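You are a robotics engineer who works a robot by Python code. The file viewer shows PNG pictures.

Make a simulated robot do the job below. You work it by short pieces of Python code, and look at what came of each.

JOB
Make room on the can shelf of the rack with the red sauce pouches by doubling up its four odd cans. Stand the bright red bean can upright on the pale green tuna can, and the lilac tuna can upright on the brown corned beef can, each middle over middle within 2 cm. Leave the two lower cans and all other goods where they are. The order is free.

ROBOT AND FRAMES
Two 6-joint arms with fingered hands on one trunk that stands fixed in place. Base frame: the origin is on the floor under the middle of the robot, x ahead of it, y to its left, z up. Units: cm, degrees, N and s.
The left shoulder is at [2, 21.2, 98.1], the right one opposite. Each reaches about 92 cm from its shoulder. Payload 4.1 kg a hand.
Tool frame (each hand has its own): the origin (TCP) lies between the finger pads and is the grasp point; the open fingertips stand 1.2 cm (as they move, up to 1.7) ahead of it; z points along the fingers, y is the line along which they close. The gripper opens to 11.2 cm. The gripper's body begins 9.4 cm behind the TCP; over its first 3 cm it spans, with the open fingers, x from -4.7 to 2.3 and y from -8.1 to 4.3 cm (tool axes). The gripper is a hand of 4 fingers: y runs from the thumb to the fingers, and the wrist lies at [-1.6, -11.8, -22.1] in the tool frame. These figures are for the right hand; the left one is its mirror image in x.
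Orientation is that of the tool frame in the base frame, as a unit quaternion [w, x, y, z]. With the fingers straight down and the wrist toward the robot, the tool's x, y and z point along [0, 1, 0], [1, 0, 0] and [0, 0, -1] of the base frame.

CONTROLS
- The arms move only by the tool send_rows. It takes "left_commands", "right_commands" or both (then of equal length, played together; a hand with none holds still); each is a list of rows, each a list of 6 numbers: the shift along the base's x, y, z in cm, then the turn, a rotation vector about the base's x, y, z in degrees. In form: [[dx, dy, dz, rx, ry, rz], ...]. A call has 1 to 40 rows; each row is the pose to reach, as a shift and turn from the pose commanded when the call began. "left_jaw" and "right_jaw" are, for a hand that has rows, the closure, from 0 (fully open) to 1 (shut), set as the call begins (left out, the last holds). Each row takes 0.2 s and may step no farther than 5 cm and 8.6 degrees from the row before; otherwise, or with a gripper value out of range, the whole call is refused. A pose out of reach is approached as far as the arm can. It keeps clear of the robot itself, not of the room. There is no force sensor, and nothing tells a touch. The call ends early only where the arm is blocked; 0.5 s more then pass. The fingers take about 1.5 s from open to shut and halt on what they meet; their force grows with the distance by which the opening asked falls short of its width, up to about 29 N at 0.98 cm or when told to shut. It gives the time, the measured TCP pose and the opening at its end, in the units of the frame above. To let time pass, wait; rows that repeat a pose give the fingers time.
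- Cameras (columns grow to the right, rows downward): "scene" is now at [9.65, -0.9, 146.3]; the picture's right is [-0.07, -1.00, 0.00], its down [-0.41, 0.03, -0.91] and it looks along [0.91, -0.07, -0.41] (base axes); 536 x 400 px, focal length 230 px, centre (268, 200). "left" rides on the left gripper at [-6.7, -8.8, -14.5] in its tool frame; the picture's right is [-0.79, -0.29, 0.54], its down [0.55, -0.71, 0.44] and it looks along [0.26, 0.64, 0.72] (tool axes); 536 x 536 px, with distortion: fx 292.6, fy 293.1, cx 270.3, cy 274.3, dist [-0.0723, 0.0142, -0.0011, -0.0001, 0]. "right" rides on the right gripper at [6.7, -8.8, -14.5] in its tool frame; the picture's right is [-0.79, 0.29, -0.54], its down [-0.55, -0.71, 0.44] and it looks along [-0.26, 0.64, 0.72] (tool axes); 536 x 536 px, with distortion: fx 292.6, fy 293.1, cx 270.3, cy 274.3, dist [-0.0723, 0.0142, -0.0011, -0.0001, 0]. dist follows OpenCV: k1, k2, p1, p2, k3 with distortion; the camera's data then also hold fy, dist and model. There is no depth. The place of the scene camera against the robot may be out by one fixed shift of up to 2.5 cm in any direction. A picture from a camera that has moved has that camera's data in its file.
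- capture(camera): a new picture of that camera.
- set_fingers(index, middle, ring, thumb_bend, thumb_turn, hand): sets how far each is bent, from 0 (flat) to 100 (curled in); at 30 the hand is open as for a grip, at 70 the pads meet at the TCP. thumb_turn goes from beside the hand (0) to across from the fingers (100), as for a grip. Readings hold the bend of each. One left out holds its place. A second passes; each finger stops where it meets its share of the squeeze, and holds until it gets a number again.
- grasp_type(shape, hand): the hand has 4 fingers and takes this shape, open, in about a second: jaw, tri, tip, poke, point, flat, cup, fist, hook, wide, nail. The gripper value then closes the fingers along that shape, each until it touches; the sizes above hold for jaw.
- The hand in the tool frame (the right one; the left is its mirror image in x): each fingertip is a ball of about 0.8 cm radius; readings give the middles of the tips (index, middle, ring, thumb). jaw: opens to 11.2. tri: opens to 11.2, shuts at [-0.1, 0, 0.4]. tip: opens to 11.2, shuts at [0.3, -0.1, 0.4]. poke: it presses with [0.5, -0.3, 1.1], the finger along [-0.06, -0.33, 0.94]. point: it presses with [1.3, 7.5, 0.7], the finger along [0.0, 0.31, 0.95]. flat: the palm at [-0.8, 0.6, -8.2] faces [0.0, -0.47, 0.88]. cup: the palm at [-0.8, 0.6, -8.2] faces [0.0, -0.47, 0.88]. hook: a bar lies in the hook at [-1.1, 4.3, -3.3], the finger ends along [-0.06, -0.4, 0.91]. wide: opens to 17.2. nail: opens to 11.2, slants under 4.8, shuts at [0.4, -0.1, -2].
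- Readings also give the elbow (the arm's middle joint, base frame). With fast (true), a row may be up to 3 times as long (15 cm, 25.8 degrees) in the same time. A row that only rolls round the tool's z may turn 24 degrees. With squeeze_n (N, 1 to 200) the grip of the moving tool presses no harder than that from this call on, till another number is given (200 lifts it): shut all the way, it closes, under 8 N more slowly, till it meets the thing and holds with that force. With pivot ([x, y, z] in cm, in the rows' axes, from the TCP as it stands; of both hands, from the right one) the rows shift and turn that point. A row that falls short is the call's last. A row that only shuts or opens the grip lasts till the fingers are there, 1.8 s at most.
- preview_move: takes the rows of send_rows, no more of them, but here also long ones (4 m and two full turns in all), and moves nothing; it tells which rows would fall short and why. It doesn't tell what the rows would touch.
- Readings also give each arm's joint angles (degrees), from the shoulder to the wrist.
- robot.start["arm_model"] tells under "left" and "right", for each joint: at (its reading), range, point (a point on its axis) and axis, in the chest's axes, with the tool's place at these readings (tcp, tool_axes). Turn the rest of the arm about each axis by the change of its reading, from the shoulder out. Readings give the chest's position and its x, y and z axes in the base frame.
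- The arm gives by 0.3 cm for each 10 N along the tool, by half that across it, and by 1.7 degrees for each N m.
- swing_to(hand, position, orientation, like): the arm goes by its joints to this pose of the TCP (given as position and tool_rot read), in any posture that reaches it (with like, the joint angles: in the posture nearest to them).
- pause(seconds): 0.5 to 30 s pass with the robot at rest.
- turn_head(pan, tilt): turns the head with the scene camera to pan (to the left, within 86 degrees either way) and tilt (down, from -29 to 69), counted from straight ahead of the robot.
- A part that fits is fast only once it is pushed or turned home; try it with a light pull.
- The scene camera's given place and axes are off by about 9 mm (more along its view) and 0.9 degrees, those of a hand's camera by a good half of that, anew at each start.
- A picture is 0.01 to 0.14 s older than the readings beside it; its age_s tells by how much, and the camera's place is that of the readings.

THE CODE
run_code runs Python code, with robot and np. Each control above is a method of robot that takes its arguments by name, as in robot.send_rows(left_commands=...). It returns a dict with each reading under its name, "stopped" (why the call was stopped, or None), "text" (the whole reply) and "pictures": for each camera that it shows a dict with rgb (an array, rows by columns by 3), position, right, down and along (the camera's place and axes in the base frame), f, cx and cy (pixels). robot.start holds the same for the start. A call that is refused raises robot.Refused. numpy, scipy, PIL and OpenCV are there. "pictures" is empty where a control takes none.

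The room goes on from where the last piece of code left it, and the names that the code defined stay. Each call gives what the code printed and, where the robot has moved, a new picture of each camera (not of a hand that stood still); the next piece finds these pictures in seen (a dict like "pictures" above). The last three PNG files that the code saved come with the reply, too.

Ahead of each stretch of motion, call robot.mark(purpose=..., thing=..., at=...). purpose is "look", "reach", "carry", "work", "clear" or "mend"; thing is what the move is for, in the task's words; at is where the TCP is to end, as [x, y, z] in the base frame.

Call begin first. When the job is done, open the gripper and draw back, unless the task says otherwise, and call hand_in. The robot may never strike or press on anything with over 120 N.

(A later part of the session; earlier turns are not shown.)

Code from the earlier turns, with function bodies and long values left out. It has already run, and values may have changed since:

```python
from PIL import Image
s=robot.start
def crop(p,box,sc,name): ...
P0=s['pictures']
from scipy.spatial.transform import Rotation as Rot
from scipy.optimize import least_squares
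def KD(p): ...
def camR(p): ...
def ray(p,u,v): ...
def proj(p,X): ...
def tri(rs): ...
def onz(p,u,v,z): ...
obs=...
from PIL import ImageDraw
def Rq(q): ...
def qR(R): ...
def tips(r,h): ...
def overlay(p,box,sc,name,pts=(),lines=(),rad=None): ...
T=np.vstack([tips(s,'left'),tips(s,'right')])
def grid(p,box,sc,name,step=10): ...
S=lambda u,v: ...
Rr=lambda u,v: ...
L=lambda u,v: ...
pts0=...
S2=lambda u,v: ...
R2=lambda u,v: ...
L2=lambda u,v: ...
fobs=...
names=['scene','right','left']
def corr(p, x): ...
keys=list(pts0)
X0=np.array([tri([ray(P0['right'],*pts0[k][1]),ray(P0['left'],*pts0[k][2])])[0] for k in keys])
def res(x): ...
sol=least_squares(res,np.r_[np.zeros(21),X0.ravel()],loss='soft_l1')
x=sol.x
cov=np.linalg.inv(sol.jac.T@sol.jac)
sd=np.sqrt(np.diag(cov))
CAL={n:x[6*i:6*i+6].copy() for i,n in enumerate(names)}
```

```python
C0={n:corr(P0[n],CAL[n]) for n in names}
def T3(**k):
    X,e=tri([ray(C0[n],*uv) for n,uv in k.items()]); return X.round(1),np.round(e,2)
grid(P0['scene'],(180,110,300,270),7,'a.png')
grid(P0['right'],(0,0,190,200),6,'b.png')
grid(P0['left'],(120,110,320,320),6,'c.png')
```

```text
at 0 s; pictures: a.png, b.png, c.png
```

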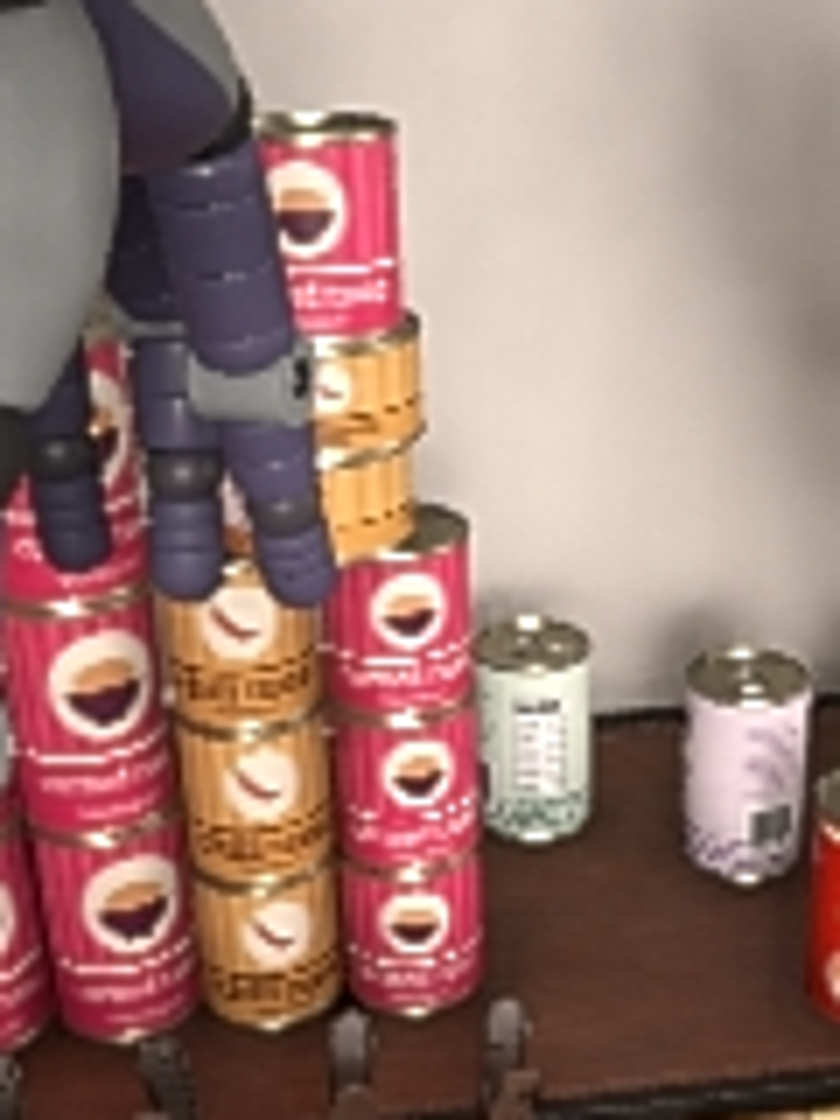

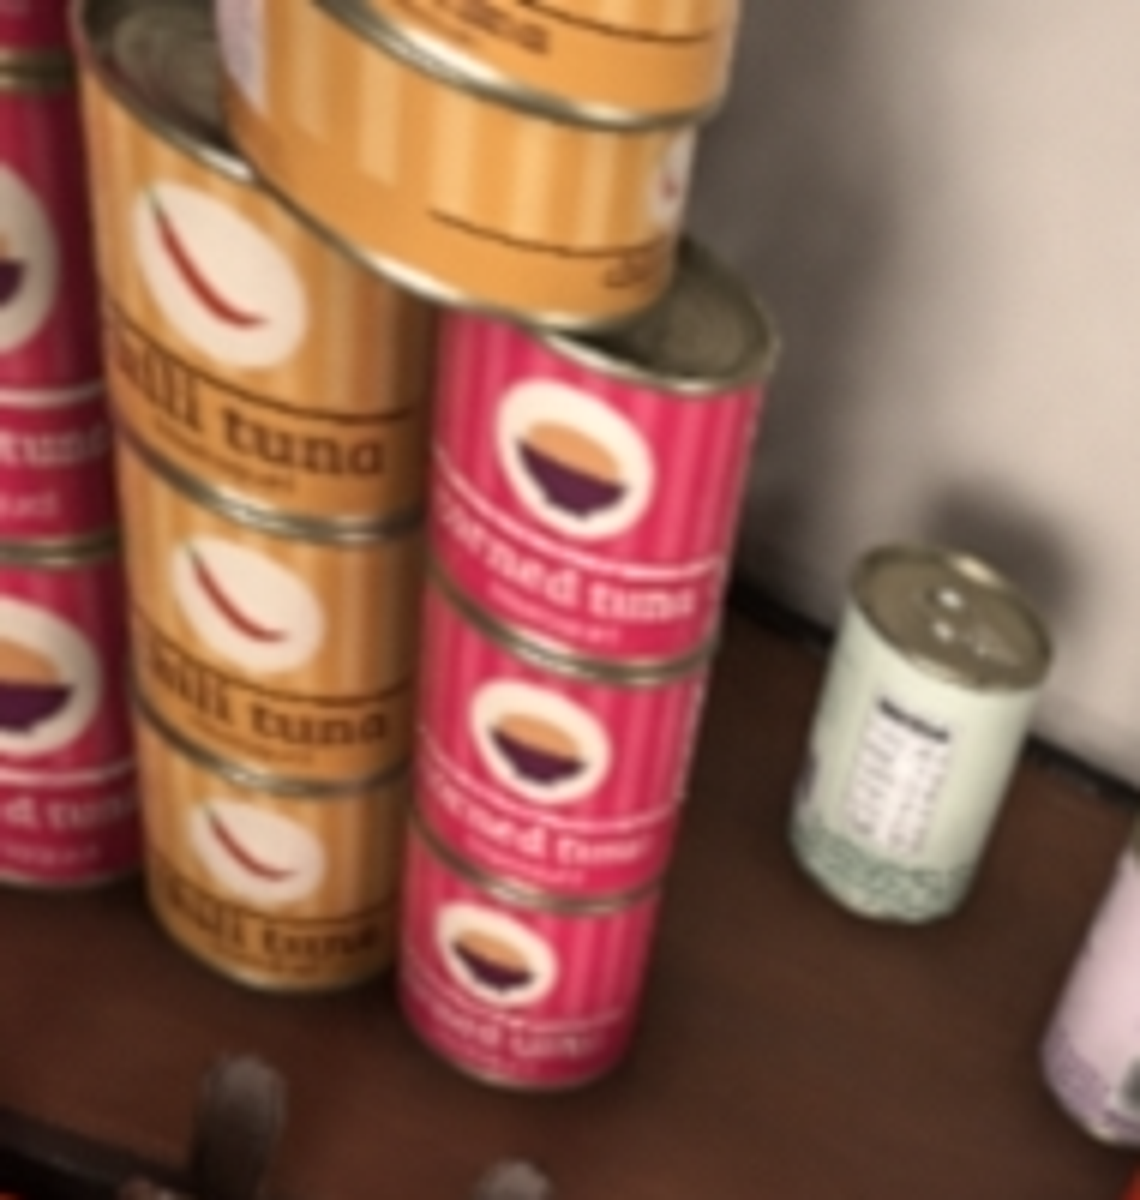

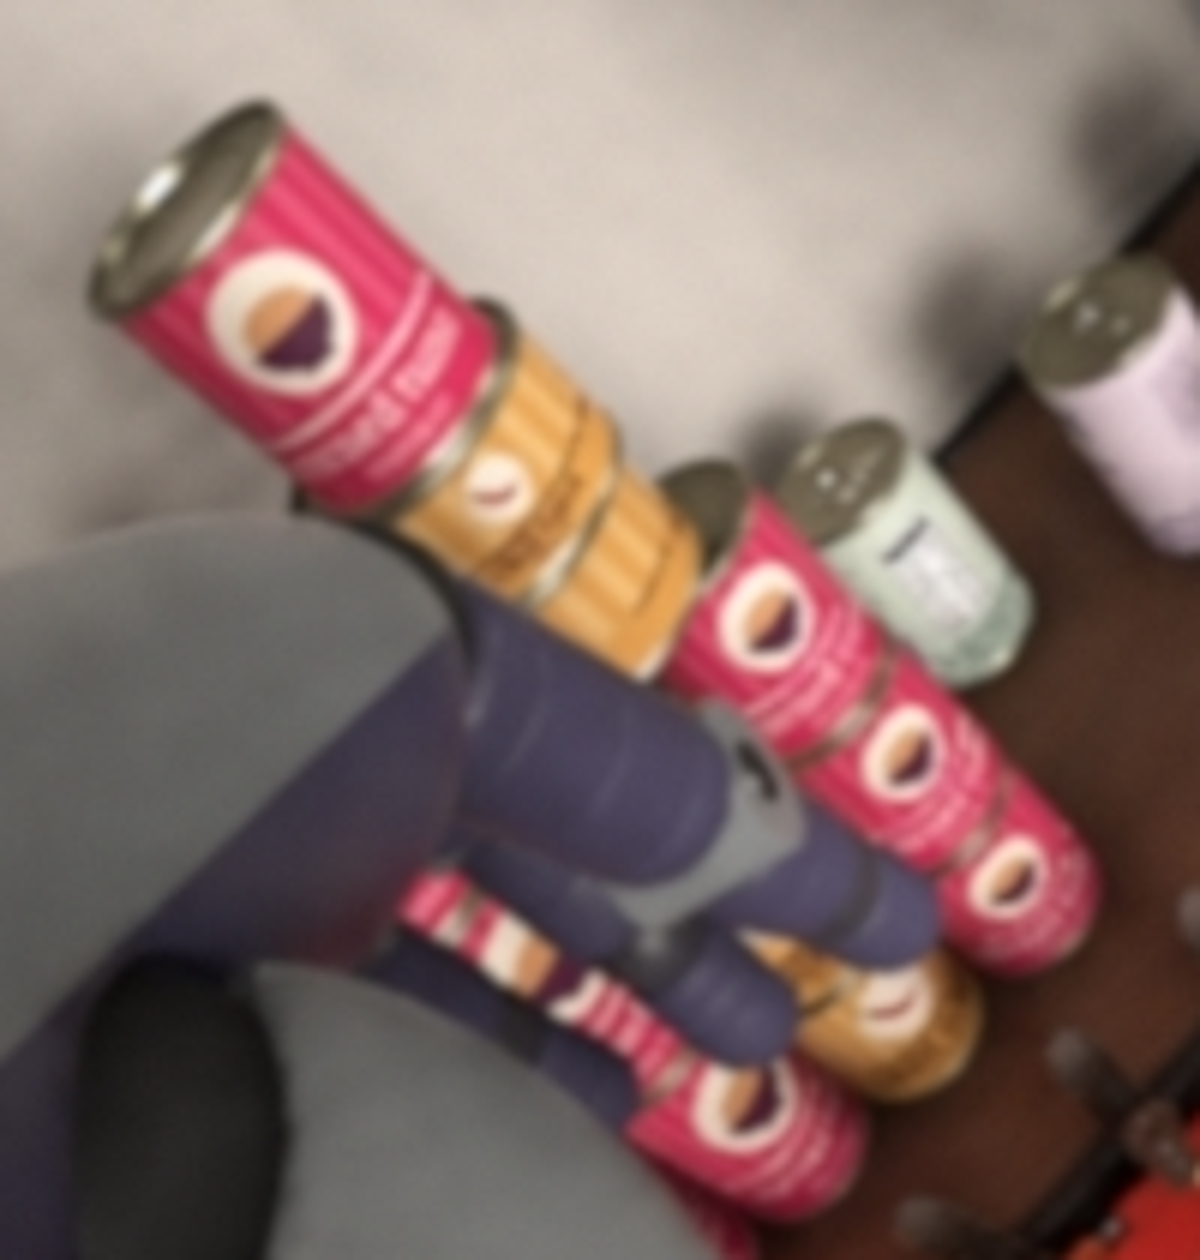

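```python
S3=lambda u,v:(180+u/7,110+v/7); R3=lambda u,v:(u/6,v/6); L3=lambda u,v:(120+u/6,110+v/6)
pts0.update({'k1':(S3(408,607),R3(575,458),L3(764,614)),'k2':(S3(417,773),R3(540,742),L3(902,752)),'k3':(S3(413,923),R3(496,955),L3(1006,877)),'k4':(S3(276,932),R3(258,851),L3(893,1003))})
keys=list(pts0)
X0=np.array([tri([ray(C0['right'],*pts0[k][1]),ray(C0['left'],*pts0[k][2])])[0] for k in keys])
sol=least_squares(res,np.r_[x[:21],X0.ravel()],loss='soft_l1')
x=sol.x; print(x[:18].reshape(3,6).round(2),x[18:21].round(2),np.sqrt(np.mean(sol.fun**2)))
W0=dict(zip(keys,x[21:].reshape(-1,3)))
for k in keys: print(k,W0[k].round(1))
CAL={n:x[6*i:6*i+6].copy() for i,n in enumerate(names)}
C0={n:corr(P0[n],CAL[n]) for n in names}
print('top logo',T3(scene=S3(303,208),left=L3(280,320)))
print('top centre',T3(scene=S3(322,125),left=L3(188,210)))
zs=104.8
print('wall base',[onz(C0['right'],u/2,v/2,zs).round(1) for u,v in [(250,198),(350,250),(450,303),(570,365),(650,410)]])
print('wall base',[onz(C0['left'],u/2,v/2,zs).round(1) for u,v in [(565,358),(630,288),(700,212),(800,98)]])
print('rear post',onz(C0['right'],535/2,360/2,zs).round(1),onz(C0['right'],560/2,365/2,zs).round(1))
print('front post',T3(scene=S(1006,243),left=L(877,92),right=Rr(1225,600)),onz(C0['scene'],*S(1068,240),zs).round(1),onz(C0['scene'],*S(1005,185),zs).round(1))
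print('clip tips',T3(scene=S(315,200),right=Rr(335,120),left=L(197,642)),T3(scene=S(182,207),right=Rr(105,33),left=L(85,760)))
def cyl(c,r,z0,z1):
    a=np.linspace(0,2*np.pi,41)
    return [np.c_[c[0]+r*np.cos(a),c[1]+r*np.sin(a),np.full(41,z)] for z in (z0,z1)]
Ls=[]
for c in 'glbr': Ls+=cyl(W0[c],2.72,zs,W0[c][2])
pk=W0['k2'][:2]+[2.7,0]
Ls+=cyl(pk,2.8,zs,126)
overlay(C0['scene'],(200,150,360,290),6,'a.png',lines=Ls)
overlay(C0['right'],(50,30,290,260),5,'b.png',lines=Ls)
overlay(C0['left'],(210,100,410,290),5,'c.png',lines=Ls)
```

```text
[[ 2.17  3.52  0.26 -0.25  0.35 -0.56]
 [ 0.34  0.17 -0.07 -0.07 -0.1   0.05]
 [-0.19 -0.13  0.05  0.37 -0.03 -0.75]] [ 0.07 -0.16  0.42] 0.515107683487395
p1 [52.  -7.3 88.8]
p2 [48.   2.  88.9]
p4 [ 50.8  -8.9 105. ]
p5 [ 51.2 -13.1 105. ]
p6 [ 51.6 -17.4 105. ]
p7 [ 52.7 -27.6 105. ]
p8 [ 53.2 -32.2 104.9]
p9 [ 50.5 -22.7  99. ]
p10 [ 51.5 -20.5  47.7]
p11 [ 54.  -43.8  47.7]
p12 [51.6 -8.8 83.9]
p13 [ 51.3 -19.7 100.9]
p14 [ 66.2 -14.2 107.3]
g [ 71.7  -4.3 113.5]
l [ 68.4 -13.3 113.3]
b [ 68.1 -22.4 113.6]
r [ 57.6 -16.8 113.5]
k1 [5.820e+01 1.000e-01 1.212e+02]
k2 [5.830e+01 1.000e-01 1.148e+02]
k3 [ 58.3   0.5 108.4]
k4 [ 57.8   5.4 108.5]
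top logo (array([ 57.1,   2.6, 134.6]), array([0.01, 0.01]))
top centre (array([ 58.2,   2.2, 136.8]), array([0.19, 0.19]))
wall base [array([ 80.2,   3. , 104.8]), array([ 81.2,  -6.8, 104.8]), array([ 82.2, -17.9, 104.8]), array([ 84.1, -33.6, 104.8]), array([ 85.1, -46.1, 104.8])]
wall base [array([ 81.6, -10.7, 104.8]), array([ 82.7, -22. , 104.8]), array([ 84. , -34.5, 104.8]), array([ 86.9, -53.7, 104.8])]
rear post [ 81.3 -29.  104.8] [ 83.  -32.3 104.8]
front post (array([ 52.8, -32.1, 105.4]), array([0.2 , 0.14, 0.06])) [ 53.4 -35.1 104.8] [ 57.3 -34.2 104.8]
clip tips (array([ 52.1,  -3. , 109.5]), array([0.14, 0.17, 0.17])) (array([ 51.3,   2.1, 110. ]), array([0.08, 0.09, 0.09]))
at 0 s; pictures: a.png, b.png, c.png
```

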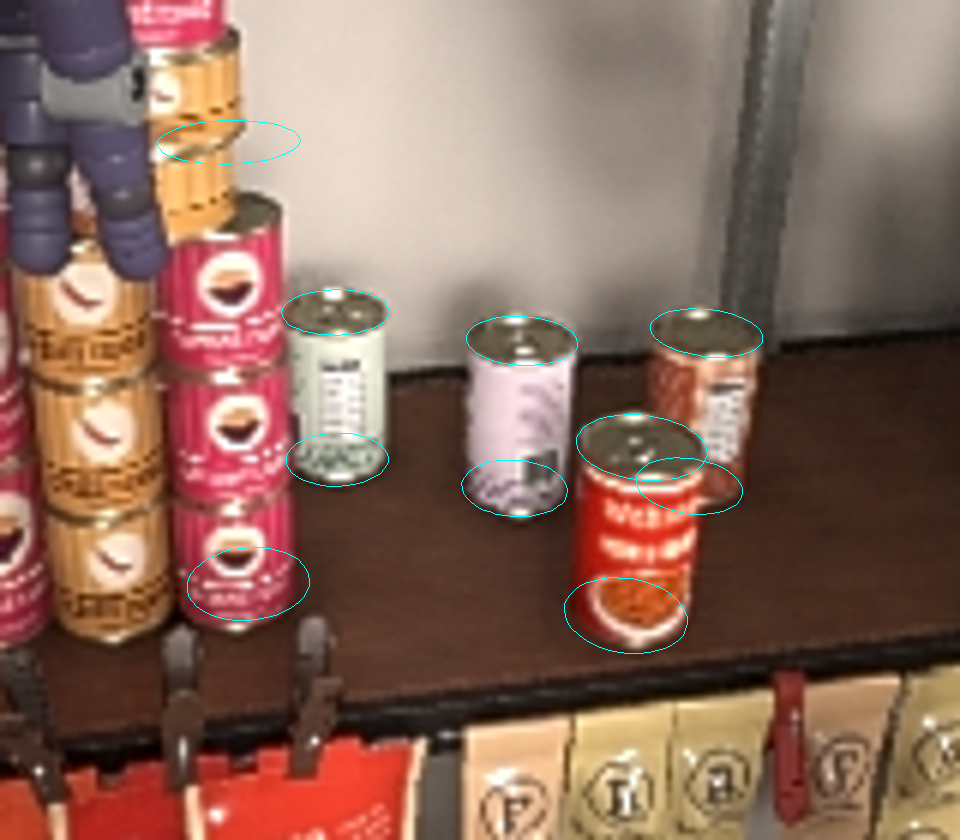

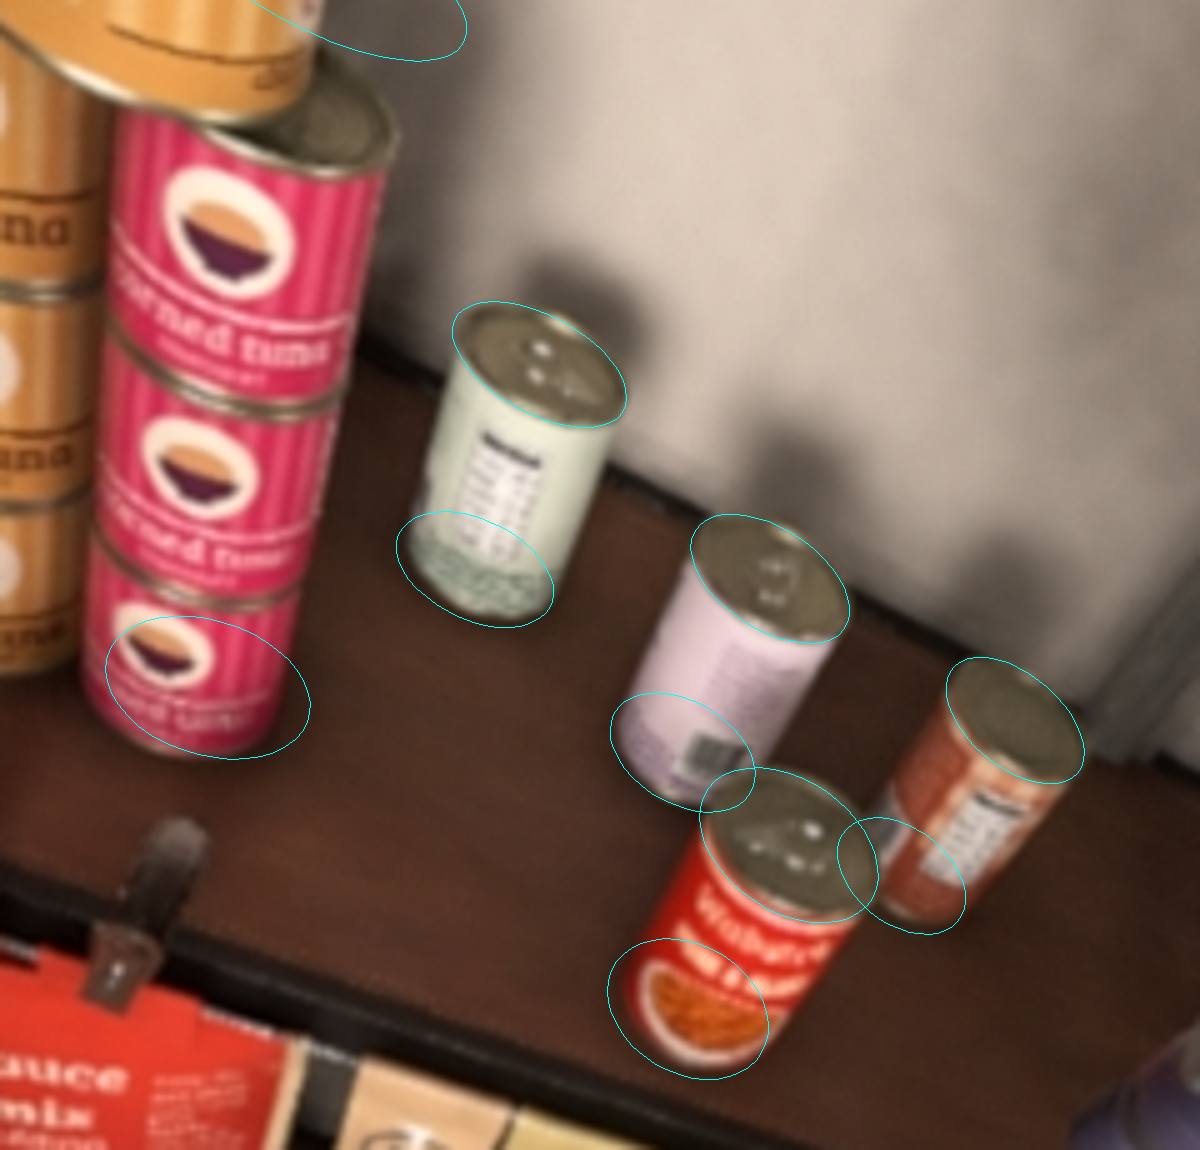

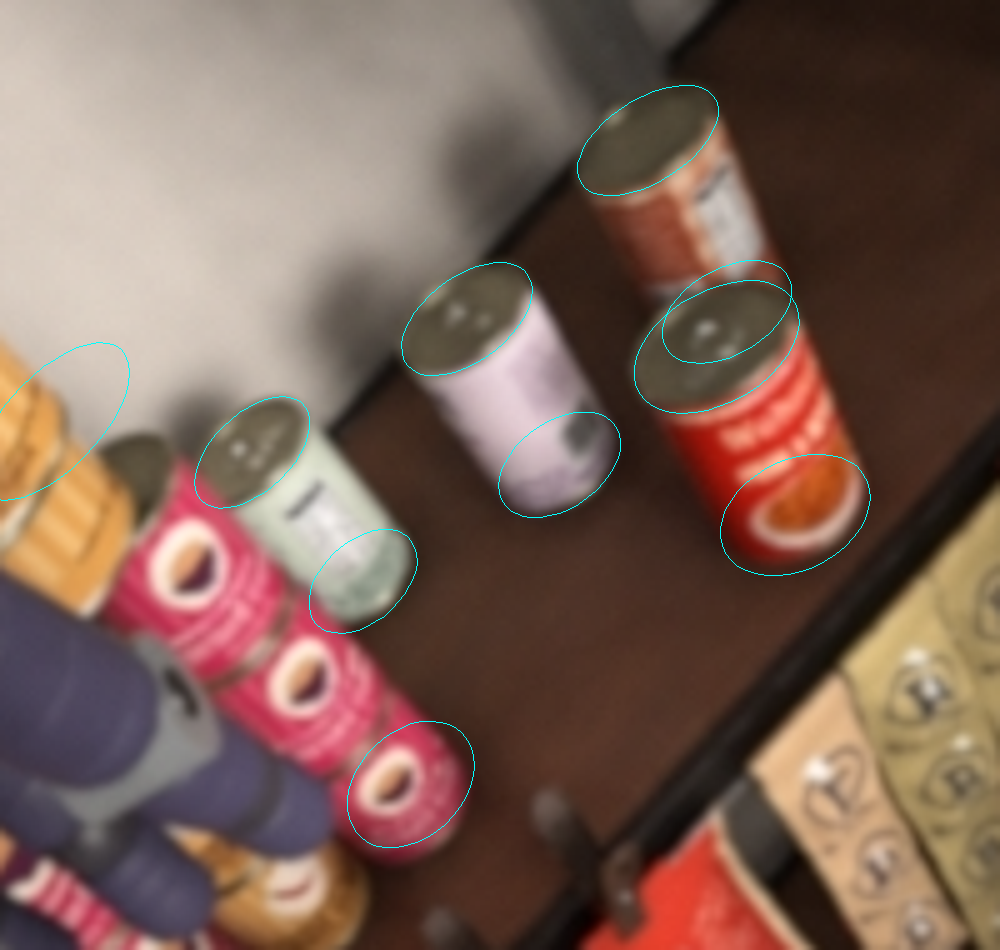

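```python
AM=s['arm_model']['right']; CH=np.array(s['chest position'])
idx=[0,1,3,4,5,6]
q0=np.array(AM['at'])
def fk(q):
    R=np.eye(3);t=np.zeros(3);P=[]
    for i in range(7):
        p=np.array(AM['point'][i]);P.append(R@p+t+CH)
        if i==2: continue
        a=np.array(AM['axis'][i]);a/=np.linalg.norm(a)
        Ri=Rot.from_rotvec(a*np.radians(q[i]-q0[i])).as_matrix()
        t=R@(p-Ri@p)+t;R=R@Ri
    return R@np.array(AM['tcp'])+t+CH, Rot.from_matrix(R@np.array(AM['tool_axes']).T), np.array(P)
def ik(p,R,qs):
    def f(v):
        q=np.zeros(7);q[idx]=v;a,b,_=fk(q)
        return np.r_[a-p,(b*R.inv()).as_rotvec()*30]
    r=least_squares(f,np.array(qs)[idx]);q=np.zeros(7);q[idx]=r.x
    return q,np.linalg.norm(r.fun)
def ori(yaw,pitch):
    y_,p_=np.radians([yaw,pitch])
    z=np.array([np.cos(y_)*np.cos(p_),np.sin(y_)*np.cos(p_),-np.sin(p_)]); y=np.array([np.sin(y_),-np.cos(y_),0])
    return Rot.from_matrix(np.c_[np.cross(y,z),y,z])
print(np.degrees((ori(78,90)*Rq(s['right_tool_rot']).inv()).magnitude()))
def seg(a,b,r,n=5,r2=None):
    a=np.array(a,float);b=np.array(b,float);r2=r if r2 is None else r2
    return [np.r_[a+(b-a)*t,r+(r2-r)*t] for t in np.linspace(0,1,n)]
def hand(gap):
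    g=gap/2+.8; k=(11.2-gap)/11.2; S_={}
    F=[]
    for xx in (1.2,-1.1,-3.3):
        F+=seg([xx,g,.6],[xx,7.0-2.2*k,-3.6+.6*k],.9,r2=1.1)+seg([xx,7-2.2*k,-3.6+.6*k],[xx,3.3,-7.8],1.15,r2=1.4)
    S_['fing']=F
    S_['thumb']=seg([0,-g,.5],[0,-6.2+2*k,-3],.95,r2=1.2)+seg([0,-6.2+2*k,-3],[.3,-5.2,-7],1.2)+seg([.3,-5.2,-7],[0,-4.3,-11],1.6,r2=2.4)
    S_['palm']=sum([seg([xx,2.5,-9.3],[xx*.6-.6,-5,-13.5],2.0,r2=2.6) for xx in (.7,-1.3,-3.2)],[])
    S_['wrist']=seg([-1.6,-6.5,-15.5],[-1.6,-11.8,-22.1],4.2,r2=5.5)
    S_['cam']=seg([6.7,-8.8,-14.5],[7,-9.7,-15.6],3.2,n=2)
    return {a:np.array(b) for a,b in S_.items()}
zs=105.1
OB={'pink':((60.6,.6),2.8,zs,123.7),'tall':((59.3,2.6),3.5,123.5,137.2),'or':((60.2,6),2.9,zs,124),'post':((55,-33.8),2.4,0,200),'clip':((52,-3),1,zs,110),
 'g':(W0['g'][:2],2.65,zs,113.5),'l':(W0['l'][:2],2.65,zs,113.4),'b':(W0['b'][:2],2.65,zs,113.6),'r':(W0['r'][:2],2.65,zs,113.5)}
def dcyl(P,o):
    c,r,z0,z1=o;dr=np.linalg.norm(P[:,:2]-c,axis=1)-r;dz=np.maximum(z0-P[:,2],P[:,2]-z1)
    return np.where((dr<0)&(dz<0),np.maximum(dr,dz),np.hypot(np.maximum(dr,0),np.maximum(dz,0)))
def clear(p,R,gap,ob,skip=(),n=3):
    out=[]
    for a,Sp in hand(gap).items():
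        P=R.apply(Sp[:,:3])+p
        for k,o in ob.items():
            if k in skip: continue
            out.append((round(float((dcyl(P,o)-Sp[:,3]).min()),1),a,k))
        out.append((round(float((80.5-.1*P[:,1]-P[:,0]-Sp[:,3]).min()),1),a,'wall'))
        m=P[:,0]+Sp[:,3]>50
        if m.any(): out.append((round(float((P[m,2]-Sp[m,3]-zs).min()),1),a,'shelf'))
    return sorted(out)[:n]
for nm,p,sk in [('pick r',np.r_[W0['r'][:2],110.7],'r'),('place r',np.r_[W0['g'][:2],119.1],'r'),('pick l',np.r_[W0['l'][:2],110.7],'lr'),('place l',np.r_[W0['b'][:2],119.1],'lr')]:
    print(nm)
    for pitch in (25,45,65):
        for yaw in (0,20,40,60,80):
            R=ori(yaw,pitch);q,e=ik(p,R,q0)
            print(' ',pitch,yaw,q[idx].round(0),round(e,1),clear(p,R,7.5,OB,sk,2))
```

```text
0.018011914989045842
pick r
  25 0 [ -31.   24.  125. -100.   76.  208.] 0.0 [(1.5, 'fing', 'shelf'), (4.4, 'thumb', 'shelf')]
  25 20 [ -19.   14.  133. -125.   56.  208.] 0.0 [(1.5, 'fing', 'shelf'), (4.4, 'thumb', 'shelf')]
  25 40 [-18.  10. 113.  62. -26.   1.] 0.0 [(1.5, 'fing', 'shelf'), (3.7, 'fing', 'b')]
  25 60 [-10.  10. 120.  -9. -14.  61.] 0.0 [(1.5, 'fing', 'shelf'), (2.5, 'fing', 'b')]
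  25 80 [  8.  15. 116. -87. -34. 118.] 0.0 [(0.7, 'wrist', 'post'), (1.1, 'palm', 'post')]
  45 0 [-34.  25. 109. -78.  75. 177.] 0.0 [(1.9, 'fing', 'shelf'), (4.3, 'thumb', 'shelf')]
  45 20 [-27.  15. 120. -90.  55. 169.] 0.0 [(1.9, 'fing', 'shelf'), (4.3, 'thumb', 'shelf')]
  45 40 [ -16.    9.  123. -102.   31.  159.] 0.0 [(1.9, 'fing', 'shelf'), (3.6, 'fing', 'b')]
  45 60 [  -6.    9.  119. -100.    6.  139.] 0.0 [(1.9, 'fing', 'shelf'), (2.1, 'fing', 'b')]
  45 80 [-8. 15. 92. 16. 28. 14.] 0.0 [(1.2, 'fing', 'b'), (1.9, 'fing', 'shelf')]
  65 0 [-34.  32.  86. -60.  86. 147.] 0.0 [(2.8, 'fing', 'shelf'), (3.2, 'cam', 'tall')]
  65 20 [-31.  23.  99. -65.  69. 135.] 0.0 [(2.8, 'fing', 'shelf'), (4.2, 'thumb', 'shelf')]
  65 40 [-27.  17. 105. -66.  51. 119.] 0.0 [(2.8, 'fing', 'shelf'), (3.0, 'fing', 'b')]
  65 60 [-21.  14. 104. -56.  36.  91.] 0.0 [(1.9, 'fing', 'b'), (2.8, 'fing', 'shelf')]
  65 80 [-17.  16.  93. -24.  34.  43.] 0.0 [(1.3, 'fing', 'b'), (2.8, 'fing', 'shelf')]
place r
  25 0 [-37.  52.  63. -88.  79. 173.] 0.0 [(-4.9, 'wrist', 'tall'), (-3.8, 'cam', 'tall')]
  25 20 [-32.  38.  85. -98.  56. 177.] 0.0 [(-4.6, 'cam', 'tall'), (-1.1, 'thumb', 'pink')]
  25 40 [ -23.   31.   92. -111.   30.  178.] 0.0 [(0.2, 'cam', 'tall'), (1.4, 'thumb', 'pink')]
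  25 60 [ -10.   31.   82. -149.   -3.  202.] 0.1 [(2.2, 'fing', 'g'), (2.7, 'thumb', 'pink')]
  25 80 [-15.  40.  49.  26.  37.  26.] 0.0 [(2.2, 'fing', 'g'), (2.7, 'fing', 'wall')]
  45 0 [-38.  65.  24. -72.  89. 135.] 2.1 [(-7.2, 'wrist', 'tall'), (-3.9, 'palm', 'tall')]
  45 20 [-36.  49.  53. -69.  69. 133.] 0.0 [(-3.3, 'cam', 'tall'), (-3.1, 'wrist', 'tall')]
  45 40 [-31.  39.  67. -64.  48. 120.] 0.0 [(-3.0, 'cam', 'tall'), (1.4, 'thumb', 'pink')]
  45 60 [-26.  38.  61. -38.  38.  83.] 0.0 [(0.7, 'cam', 'tall'), (2.6, 'thumb', 'pink')]
  45 80 [-21.  48.  28.  -2.  57.  39.] 0.0 [(2.4, 'fing', 'wall'), (2.7, 'fing', 'g')]
  65 0 [-38.  63.  24. -64.  96. 122.] 7.6 [(-4.6, 'wrist', 'tall'), (-1.3, 'palm', 'tall')]
  65 20 [-37.  60.  24. -60.  87. 105.] 4.4 [(-6.6, 'wrist', 'tall'), (-0.2, 'palm', 'tall')]
  65 40 [-34.  58.  23. -51.  78.  85.] 2.3 [(-2.9, 'wrist', 'tall'), (-0.7, 'cam', 'tall')]
  65 60 [-31.  55.  21. -37.  72.  63.] 1.6 [(-2.2, 'cam', 'tall'), (1.9, 'wrist', 'tall')]
  65 80 [-27.  54.  18. -21.  70.  38.] 2.5 [(-0.6, 'cam', 'tall'), (2.1, 'fing', 'wall')]
pick l
  25 0 [ -28.   39.   99. -100.   73.  198.] 0.0 [(-0.6, 'cam', 'pink'), (-0.2, 'fing', 'b')]
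  25 20 [ -19.   29.  111. -121.   52.  201.] 0.0 [(-1.6, 'fing', 'b'), (1.5, 'fing', 'shelf')]
  25 40 [-15.  26.  89.  78. -21. -16.] 0.0 [(-2.5, 'fing', 'b'), (0.5, 'palm', 'b')]
  25 60 [-10.  26.  86.  39.   3.  14.] 0.0 [(-3.4, 'fing', 'b'), (-2.1, 'palm', 'b')]
  25 80 [-1. 34. 67. 49. 36. -4.] 0.0 [(-5.1, 'wrist', 'post'), (-3.2, 'palm', 'b')]
  45 0 [-31.  42.  79. -77.  75. 164.] 0.0 [(-0.6, 'fing', 'b'), (-0.3, 'wrist', 'tall')]
  45 20 [-26.  32.  94. -85.  54. 158.] 0.0 [(-1.6, 'fing', 'b'), (1.9, 'fing', 'shelf')]
  45 40 [-18.  26. 100. -91.  32. 147.] 0.0 [(-2.5, 'fing', 'b'), (0.8, 'palm', 'b')]
  45 60 [-14.  26.  94. -59.  14. 102.] 0.0 [(-2.1, 'fing', 'b'), (-0.6, 'palm', 'b')]
  45 80 [-10.  33.  65.  10.  36.  22.] 0.0 [(-1.8, 'wrist', 'post'), (-1.1, 'fing', 'b')]
  65 0 [-31.  62.  28. -61.  97. 121.] 0.0 [(-4.5, 'wrist', 'tall'), (-0.8, 'wrist', 'pink')]
  65 20 [-29.  44.  64. -61.  73. 121.] 0.0 [(-1.4, 'fing', 'b'), (0.9, 'wrist', 'tall')]
  65 40 [-25.  36.  75. -59.  56. 106.] 0.0 [(-2.1, 'fing', 'b'), (2.4, 'cam', 'pink')]
  65 60 [-21.  33.  74. -46.  43.  78.] 0.0 [(-0.5, 'fing', 'b'), (2.2, 'palm', 'b')]
  65 80 [-17.  36.  61. -18.  46.  37.] 0.0 [(1.0, 'fing', 'b'), (2.2, 'palm', 'b')]
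place l
  25 0 [-23.  28.  96. -99.  66. 184.] 0.0 [(2.1, 'fing', 'b'), (4.7, 'thumb', 'b')]
  25 20 [ -13.   19.  105. -113.   41.  184.] 0.0 [(2.1, 'fing', 'b'), (3.0, 'palm', 'post')]
  25 40 [   0.   16.  100. -142.   10.  197.] 0.0 [(0.7, 'wrist', 'post'), (1.2, 'palm', 'post')]
  25 60 [-4. 22. 75. 21. 21. 30.] 0.0 [(-4.8, 'wrist', 'post'), (-1.8, 'palm', 'post')]
  25 80 [ 4. 34. 46. 38. 55. 10.] 0.0 [(-3.0, 'cam', 'post'), (-2.8, 'wrist', 'post')]
  45 0 [-26.  35.  72. -74.  75. 148.] 0.0 [(2.7, 'fing', 'b'), (4.5, 'thumb', 'b')]
  45 20 [-21.  25.  84. -74.  53. 137.] 0.0 [(2.7, 'fing', 'b'), (3.8, 'palm', 'post')]
  45 40 [-15.  21.  85. -61.  34. 110.] 0.0 [(2.0, 'wrist', 'post'), (2.6, 'palm', 'post')]
  45 60 [-11.  25.  68. -16.  36.  55.] 0.0 [(-3.2, 'wrist', 'post'), (0.1, 'palm', 'post')]
  45 80 [-4. 37. 35. 12. 63. 20.] 0.0 [(-5.4, 'wrist', 'post'), (1.3, 'palm', 'post')]
  65 0 [-26.  55.  24. -63.  97. 108.] 1.6 [(3.5, 'fing', 'b'), (4.4, 'thumb', 'b')]
  65 20 [-24.  43.  43. -57.  81.  99.] 0.0 [(3.5, 'fing', 'b'), (4.4, 'thumb', 'b')]
  65 40 [-21.  35.  54. -48.  65.  82.] 0.0 [(3.5, 'fing', 'b'), (4.4, 'thumb', 'b')]
  65 60 [-17.  35.  47. -30.  61.  53.] 0.0 [(0.4, 'wrist', 'post'), (3.4, 'palm', 'post')]
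  65 80 [-12.  46.  15. -10.  78.  21.] 0.6 [(-5.1, 'wrist', 'post'), (3.1, 'palm', 'post')]
at 0 s; pictures: none, as the robot has not moved
```

```python
def show_model(p,pos,R,gap,name,box,sc,mirror=False):
    im=Image.fromarray(p['rgb']).crop(box); im=im.resize((im.width*sc,im.height*sc),Image.BICUBIC)
    d=ImageDraw.Draw(im); m=np.array([-1 if mirror else 1,1,1])
    for a,Sp in hand(gap).items():
        if a=='cam': continue
        for sp in Sp:
            X=R.apply(sp[:3]*m)+pos; c=(X-np.array(p['position']))@camR(p).T
            if c[2]<3: continue
            u,v=(proj(p,X)[0]-box[:2])*sc; r=sp[3]*p['f']/c[2]*sc
            d.ellipse([u-r,v-r,u+r,v+r],outline=(0,255,0))
    cr,cd,ca=np.array([-0.79,0.29,-0.54]),np.array([-0.55,-0.71,0.44]),np.array([-0.26,0.64,0.72]);c0=np.array([6.7,-8.8,-14.5])
    for zz in (0,-2.3):
        Q=np.array([c0+cr*a+cd*b+ca*zz for a,b in [(-2.1,-2.1),(2.1,-2.1),(2.1,2.1),(-2.1,2.1),(-2.1,-2.1)]])*m
        d.line([tuple(t) for t in (proj(p,R.apply(Q)+pos)-box[:2])*sc],fill=(255,255,0) if zz==0 else (255,0,0))
    im.save(name)
show_model(C0['scene'],np.array(s['right_position']),Rq(s['right_tool_rot']),11.2,'a.png',(320,0,536,280),4)
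show_model(C0['scene'],np.array(s['left_position']),Rq(s['left_tool_rot']),11.2,'b.png',(0,0,270,280),4,True)
```

```text
at 0 s; pictures: a.png, b.png
```

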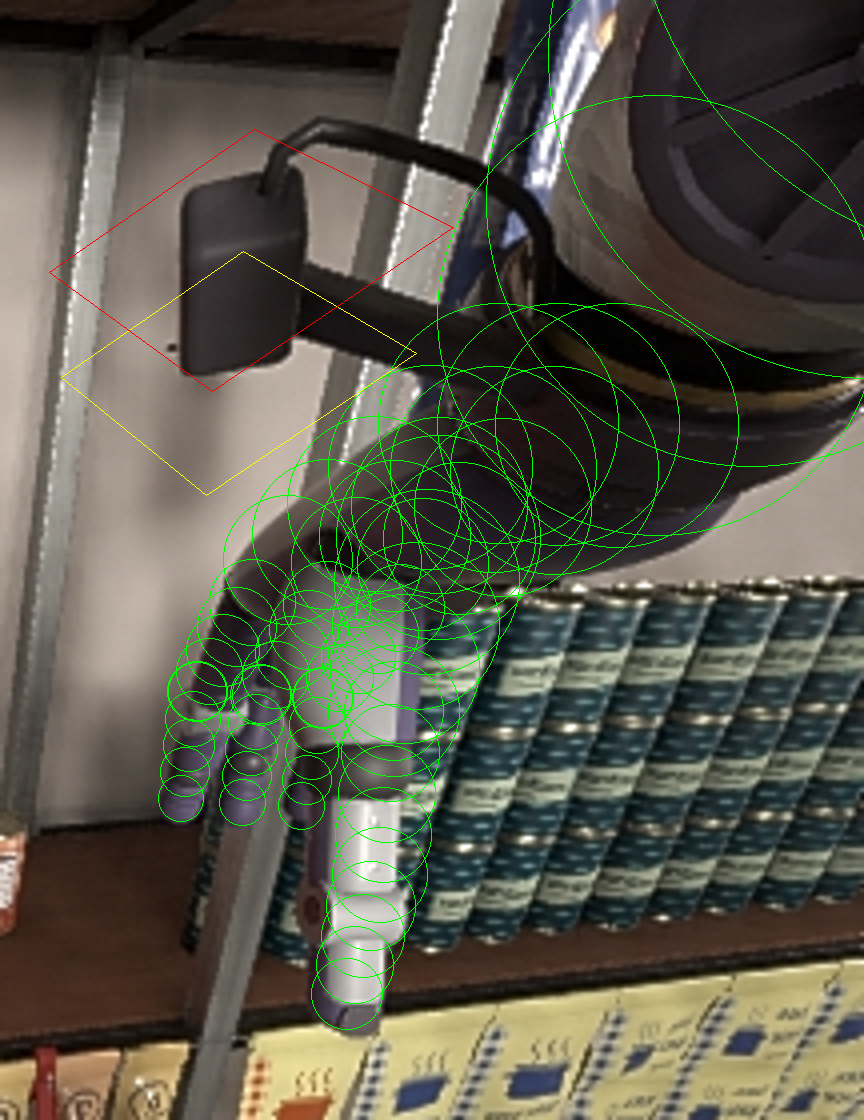

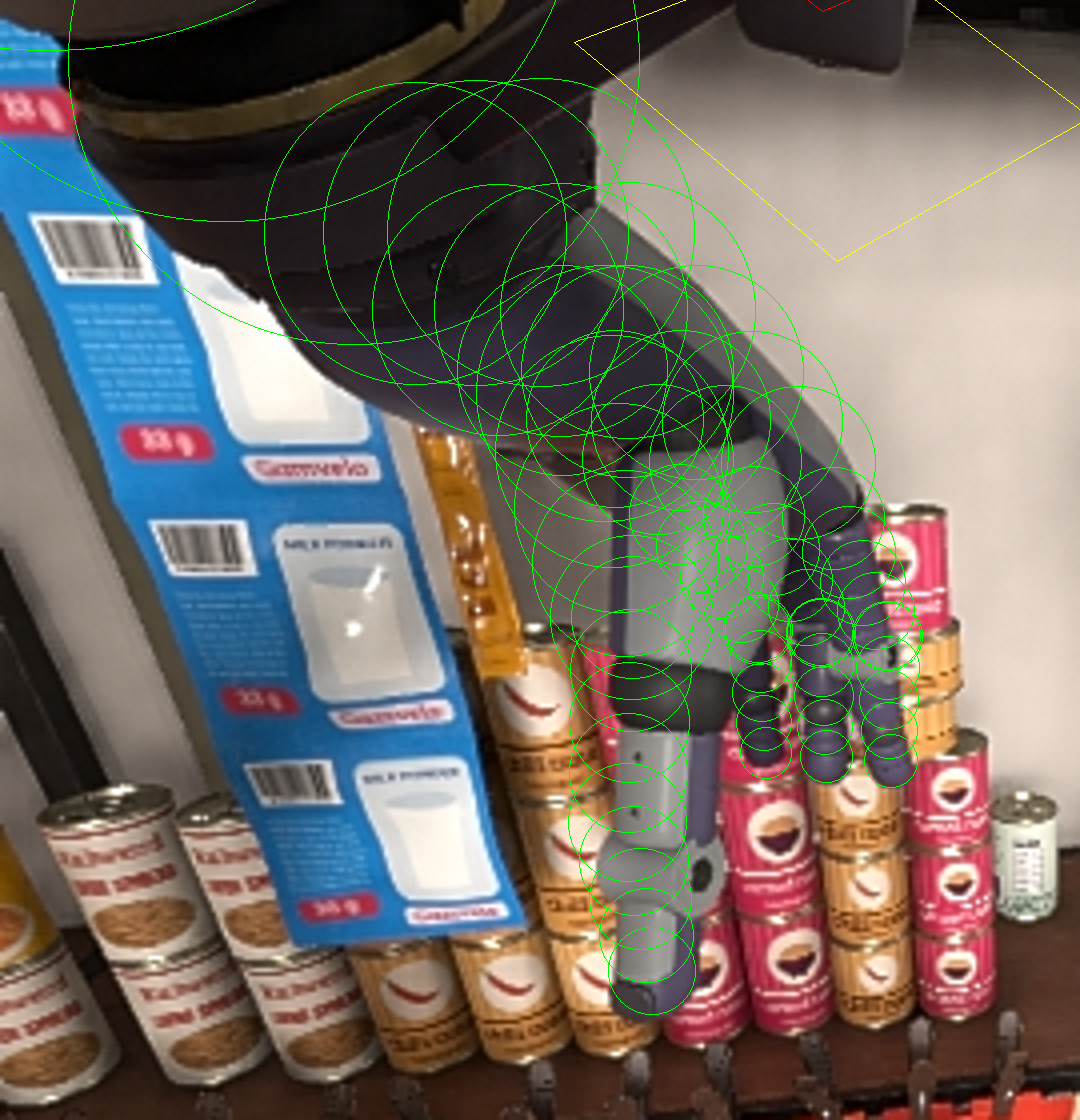

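```python
_hand=hand
def hand(gap):
    H=_hand(gap); H['cam']=np.array([[6.85,-9.2,-14.9,2.0],[7,-9.9,-15.7,2.0],[6.3,-10.3,-17.5,1.0]]); return H
for nm,p,sk,pl,yl in [('place r',np.r_[W0['g'][:2],119.3],'rg',(20,30,35,40,45,50),(45,55,60,65,70,75)),('pick l',np.r_[W0['l'][:2],111.1],'lr',(55,65,72),(70,80,90)),('pick l',np.r_[W0['l'][:2],111.1],'lr',(25,35,45),(-15,-5,5))]:
    print(nm)
    for pitch in pl:
        for yaw in yl:
            R=ori(yaw,pitch);q,e=ik(p,R,[-25,35,0,70,-50,50,90])
            print(' ',pitch,yaw,q[idx].round(0),round(e,1),clear(p,R,7.5,OB,sk,4))
```

```text
place r
  20 45 [ -17.   30.   93. -132.   22.  197.] 0.0 [(1.9, 'thumb', 'pink'), (3.3, 'fing', 'l'), (3.4, 'cam', 'tall'), (3.9, 'thumb', 'tall')]
  20 55 [ -11.   31.   83. -169.    3.  226.] 0.0 [(2.4, 'thumb', 'pink'), (3.6, 'fing', 'l'), (4.1, 'palm', 'l'), (4.2, 'fing', 'wall')]
  20 60 [-19.  32.  80. -28.   3.  88.] 2.1 [(2.7, 'thumb', 'pink'), (3.8, 'fing', 'l'), (4.0, 'fing', 'wall'), (4.1, 'palm', 'l')]
  20 65 [-19.  31.  83. -32.  -1.  90.] 0.0 [(3.1, 'thumb', 'pink'), (3.9, 'fing', 'l'), (3.9, 'fing', 'wall'), (4.1, 'palm', 'l')]
  20 70 [-12.  32.  86. -80. -11. 133.] 0.0 [(3.4, 'thumb', 'pink'), (3.6, 'fing', 'wall'), (4.1, 'fing', 'l'), (4.1, 'palm', 'l')]
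  20 75 [ -8.  34.  81. -99. -19. 149.] 0.0 [(3.1, 'fing', 'wall'), (3.7, 'thumb', 'pink'), (4.1, 'palm', 'l'), (4.1, 'wrist', 'post')]
  30 45 [-23.  31.  88. -96.  26. 158.] 0.0 [(1.6, 'cam', 'tall'), (1.9, 'thumb', 'pink'), (3.6, 'thumb', 'tall'), (4.0, 'fing', 'l')]
  30 55 [-20.  30.  86. -87.  14. 143.] 0.0 [(2.4, 'thumb', 'pink'), (3.9, 'cam', 'tall'), (4.1, 'fing', 'wall'), (4.5, 'fing', 'l')]
  30 60 [-21.  31.  83. -64.  11. 118.] 0.0 [(2.7, 'thumb', 'pink'), (3.9, 'fing', 'wall'), (4.8, 'fing', 'l'), (4.9, 'thumb', 'tall')]
  30 65 [-22.  33.  72. -24.  16.  77.] 0.0 [(3.0, 'thumb', 'pink'), (3.8, 'fing', 'wall'), (5.0, 'fing', 'l'), (5.2, 'thumb', 'tall')]
  30 70 [-20.  35.  63.  -2.  24.  53.] 0.0 [(3.4, 'fing', 'wall'), (3.4, 'thumb', 'pink'), (5.3, 'fing', 'l'), (5.6, 'thumb', 'tall')]
  30 75 [-18.  38.  54.  10.  32.  40.] 0.0 [(3.0, 'fing', 'wall'), (3.7, 'thumb', 'pink'), (5.4, 'wrist', 'post'), (5.6, 'fing', 'l')]
  35 45 [-26.  33.  82. -80.  31. 140.] 0.0 [(0.7, 'cam', 'tall'), (1.8, 'thumb', 'pink'), (3.5, 'thumb', 'tall'), (4.0, 'wrist', 'pink')]
  35 55 [-24.  32.  80. -64.  22. 118.] 0.0 [(2.4, 'thumb', 'pink'), (2.9, 'cam', 'tall'), (4.1, 'fing', 'wall'), (4.5, 'thumb', 'tall')]
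  35 60 [-24.  33.  75. -46.  21.  98.] 0.0 [(2.6, 'thumb', 'pink'), (3.9, 'fing', 'wall'), (4.0, 'cam', 'tall'), (4.8, 'thumb', 'tall')]
  35 65 [-23.  35.  68. -26.  24.  75.] 0.0 [(3.0, 'thumb', 'pink'), (3.7, 'fing', 'wall'), (5.0, 'cam', 'tall'), (5.1, 'thumb', 'tall')]
  35 70 [-22.  37.  59.  -9.  29.  57.] 0.0 [(3.3, 'fing', 'wall'), (3.3, 'thumb', 'pink'), (5.5, 'thumb', 'tall'), (5.9, 'fing', 'l')]
  35 75 [-20.  39.  51.   2.  36.  44.] 0.0 [(2.9, 'fing', 'wall'), (3.7, 'thumb', 'pink'), (5.9, 'thumb', 'tall'), (6.2, 'fing', 'l')]
  40 45 [-28.  35.  75. -68.  37. 125.] 0.0 [(-0.3, 'cam', 'tall'), (1.8, 'thumb', 'pink'), (3.4, 'thumb', 'tall'), (3.8, 'wrist', 'tall')]
  40 55 [-26.  34.  72. -53.  30. 104.] 0.0 [(1.9, 'cam', 'tall'), (2.4, 'thumb', 'pink'), (4.0, 'fing', 'wall'), (4.3, 'thumb', 'tall')]
  40 60 [-25.  35.  68. -40.  29.  89.] 0.0 [(2.6, 'thumb', 'pink'), (2.9, 'cam', 'tall'), (3.9, 'fing', 'wall'), (4.7, 'thumb', 'tall')]
  40 65 [-24.  36.  62. -26.  31.  73.] 0.0 [(2.9, 'thumb', 'pink'), (3.6, 'fing', 'wall'), (3.9, 'cam', 'tall'), (5.0, 'thumb', 'tall')]
  40 70 [-23.  38.  55. -14.  36.  58.] 0.0 [(3.2, 'fing', 'wall'), (3.3, 'thumb', 'pink'), (4.9, 'cam', 'tall'), (5.3, 'thumb', 'tall')]
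  40 75 [-21.  41.  46.  -4.  42.  46.] 0.0 [(2.8, 'fing', 'wall'), (3.6, 'thumb', 'pink'), (5.7, 'thumb', 'tall'), (5.9, 'cam', 'tall')]
  45 45 [-30.  38.  67. -60.  44. 113.] 0.0 [(-1.1, 'cam', 'tall'), (1.8, 'thumb', 'pink'), (3.0, 'wrist', 'tall'), (3.4, 'thumb', 'tall')]
  45 55 [-28.  37.  64. -47.  39.  95.] 0.0 [(0.8, 'cam', 'tall'), (2.4, 'thumb', 'pink'), (4.0, 'fing', 'wall'), (4.2, 'thumb', 'tall')]
  45 60 [-27.  38.  60. -37.  38.  83.] 0.0 [(1.8, 'cam', 'tall'), (2.6, 'thumb', 'pink'), (3.8, 'fing', 'wall'), (4.6, 'thumb', 'tall')]
  45 65 [-25.  39.  55. -27.  40.  70.] 0.0 [(2.8, 'cam', 'tall'), (2.9, 'thumb', 'pink'), (3.4, 'fing', 'wall'), (4.8, 'thumb', 'tall')]
  45 70 [-24.  41.  48. -18.  43.  58.] 0.0 [(3.1, 'fing', 'wall'), (3.2, 'thumb', 'pink'), (3.8, 'cam', 'tall'), (5.2, 'thumb', 'tall')]
  45 75 [-23.  44.  39.  -9.  49.  47.] 0.0 [(2.7, 'fing', 'wall'), (3.6, 'thumb', 'pink'), (4.7, 'cam', 'tall'), (5.6, 'thumb', 'tall')]
  50 45 [-31.  42.  56. -54.  52. 103.] 0.0 [(-1.7, 'cam', 'tall'), (1.9, 'thumb', 'pink'), (2.1, 'wrist', 'tall'), (3.4, 'thumb', 'tall')]
  50 55 [-29.  41.  54. -43.  48.  87.] 0.0 [(-0.2, 'cam', 'tall'), (2.4, 'thumb', 'pink'), (4.0, 'fing', 'wall'), (4.1, 'thumb', 'tall')]
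  50 60 [-28.  41.  51. -36.  47.  77.] 0.0 [(0.7, 'cam', 'tall'), (2.6, 'thumb', 'pink'), (3.7, 'fing', 'wall'), (4.4, 'thumb', 'tall')]
  50 65 [-27.  43.  46. -28.  48.  67.] 0.0 [(1.6, 'cam', 'tall'), (2.8, 'thumb', 'pink'), (3.3, 'fing', 'wall'), (4.7, 'thumb', 'tall')]
  50 70 [-25.  45.  39. -20.  52.  56.] 0.0 [(2.6, 'cam', 'tall'), (2.9, 'fing', 'wall'), (3.1, 'thumb', 'pink'), (5.0, 'thumb', 'tall')]
  50 75 [-24.  49.  28. -13.  59.  46.] 0.0 [(2.6, 'fing', 'wall'), (3.5, 'cam', 'tall'), (3.5, 'thumb', 'pink'), (5.4, 'thumb', 'tall')]
pick l
  55 70 [-17.  31.  74. -24.  32.  56.] 0.0 [(-0.6, 'fing', 'b'), (1.3, 'palm', 'b'), (2.7, 'fing', 'shelf'), (3.7, 'wrist', 'post')]
  55 80 [-14.  34.  63.  -6.  41.  31.] 0.0 [(0.2, 'fing', 'b'), (0.9, 'wrist', 'post'), (1.3, 'palm', 'b'), (2.7, 'fing', 'shelf')]
  55 90 [-11.  39.  49.   6.  53.  14.] 0.0 [(-1.2, 'wrist', 'post'), (1.0, 'fing', 'b'), (1.3, 'palm', 'b'), (2.7, 'fing', 'shelf')]
  65 70 [-20.  34.  68. -32.  43.  57.] 0.0 [(0.4, 'fing', 'b'), (2.6, 'palm', 'b'), (3.2, 'fing', 'shelf'), (4.6, 'thumb', 'shelf')]
  65 80 [-17.  36.  59. -18.  47.  36.] 0.0 [(1.3, 'fing', 'b'), (2.6, 'palm', 'b'), (3.2, 'fing', 'shelf'), (4.0, 'wrist', 'post')]
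  65 90 [-15.  40.  48.  -6.  55.  19.] 0.0 [(1.9, 'wrist', 'post'), (2.2, 'fing', 'b'), (2.7, 'palm', 'b'), (3.2, 'fing', 'shelf')]
  72 70 [-22.  37.  62. -36.  51.  56.] 0.0 [(1.1, 'fing', 'b'), (3.4, 'palm', 'b'), (3.5, 'fing', 'shelf'), (4.6, 'thumb', 'shelf')]
  72 80 [-20.  38.  56. -25.  52.  38.] 0.0 [(2.0, 'fing', 'b'), (3.4, 'palm', 'b'), (3.5, 'fing', 'shelf'), (4.6, 'thumb', 'shelf')]
  72 90 [-18.  41.  47. -14.  57.  21.] 0.0 [(2.9, 'fing', 'b'), (3.5, 'fing', 'shelf'), (3.6, 'palm', 'b'), (4.3, 'fing', 'g')]
pick l
  25 -15 [-32.  48.  83. -89.  87. 194.] 0.0 [(-2.1, 'cam', 'pink'), (-2.0, 'cam', 'tall'), (-1.1, 'wrist', 'pink'), (0.7, 'fing', 'b')]
  25 -5 [-30.  42.  94. -95.  78. 196.] 0.0 [(-0.7, 'cam', 'pink'), (-0.3, 'cam', 'tall'), (0.2, 'fing', 'b'), (1.6, 'thumb', 'g')]
  25 5 [ -26.   36.  103. -104.   68.  198.] 0.0 [(-0.7, 'fing', 'b'), (1.9, 'cam', 'pink'), (1.9, 'fing', 'shelf'), (1.9, 'thumb', 'g')]
  35 -15 [-32.  50.  73. -80.  88. 179.] 0.0 [(-2.6, 'wrist', 'tall'), (-2.0, 'wrist', 'pink'), (-1.0, 'cam', 'tall'), (-0.7, 'wrist', 'or')]
  35 -5 [-31.  43.  85. -85.  77. 180.] 0.0 [(-0.1, 'cam', 'tall'), (0.0, 'cam', 'pink'), (0.0, 'fing', 'b'), (0.3, 'wrist', 'tall')]
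  35 5 [-28.  37.  95. -91.  67. 180.] 0.0 [(-0.6, 'fing', 'b'), (1.2, 'cam', 'pink'), (1.4, 'cam', 'tall'), (2.0, 'thumb', 'g')]
  45 -15 [-33.  54.  58. -72.  92. 162.] 0.0 [(-5.0, 'wrist', 'tall'), (-3.6, 'wrist', 'pink'), (-1.9, 'wrist', 'or'), (0.5, 'fing', 'b')]
  45 -5 [-32.  46.  73. -74.  81. 163.] 0.0 [(-1.9, 'wrist', 'tall'), (-0.9, 'wrist', 'pink'), (-0.2, 'fing', 'b'), (0.9, 'cam', 'tall')]
  45 5 [-30.  39.  84. -78.  70. 162.] 0.0 [(-0.5, 'fing', 'b'), (1.3, 'wrist', 'tall'), (1.4, 'cam', 'tall'), (1.8, 'cam', 'pink')]
at 0 s; pictures: none, as the robot has not moved
```

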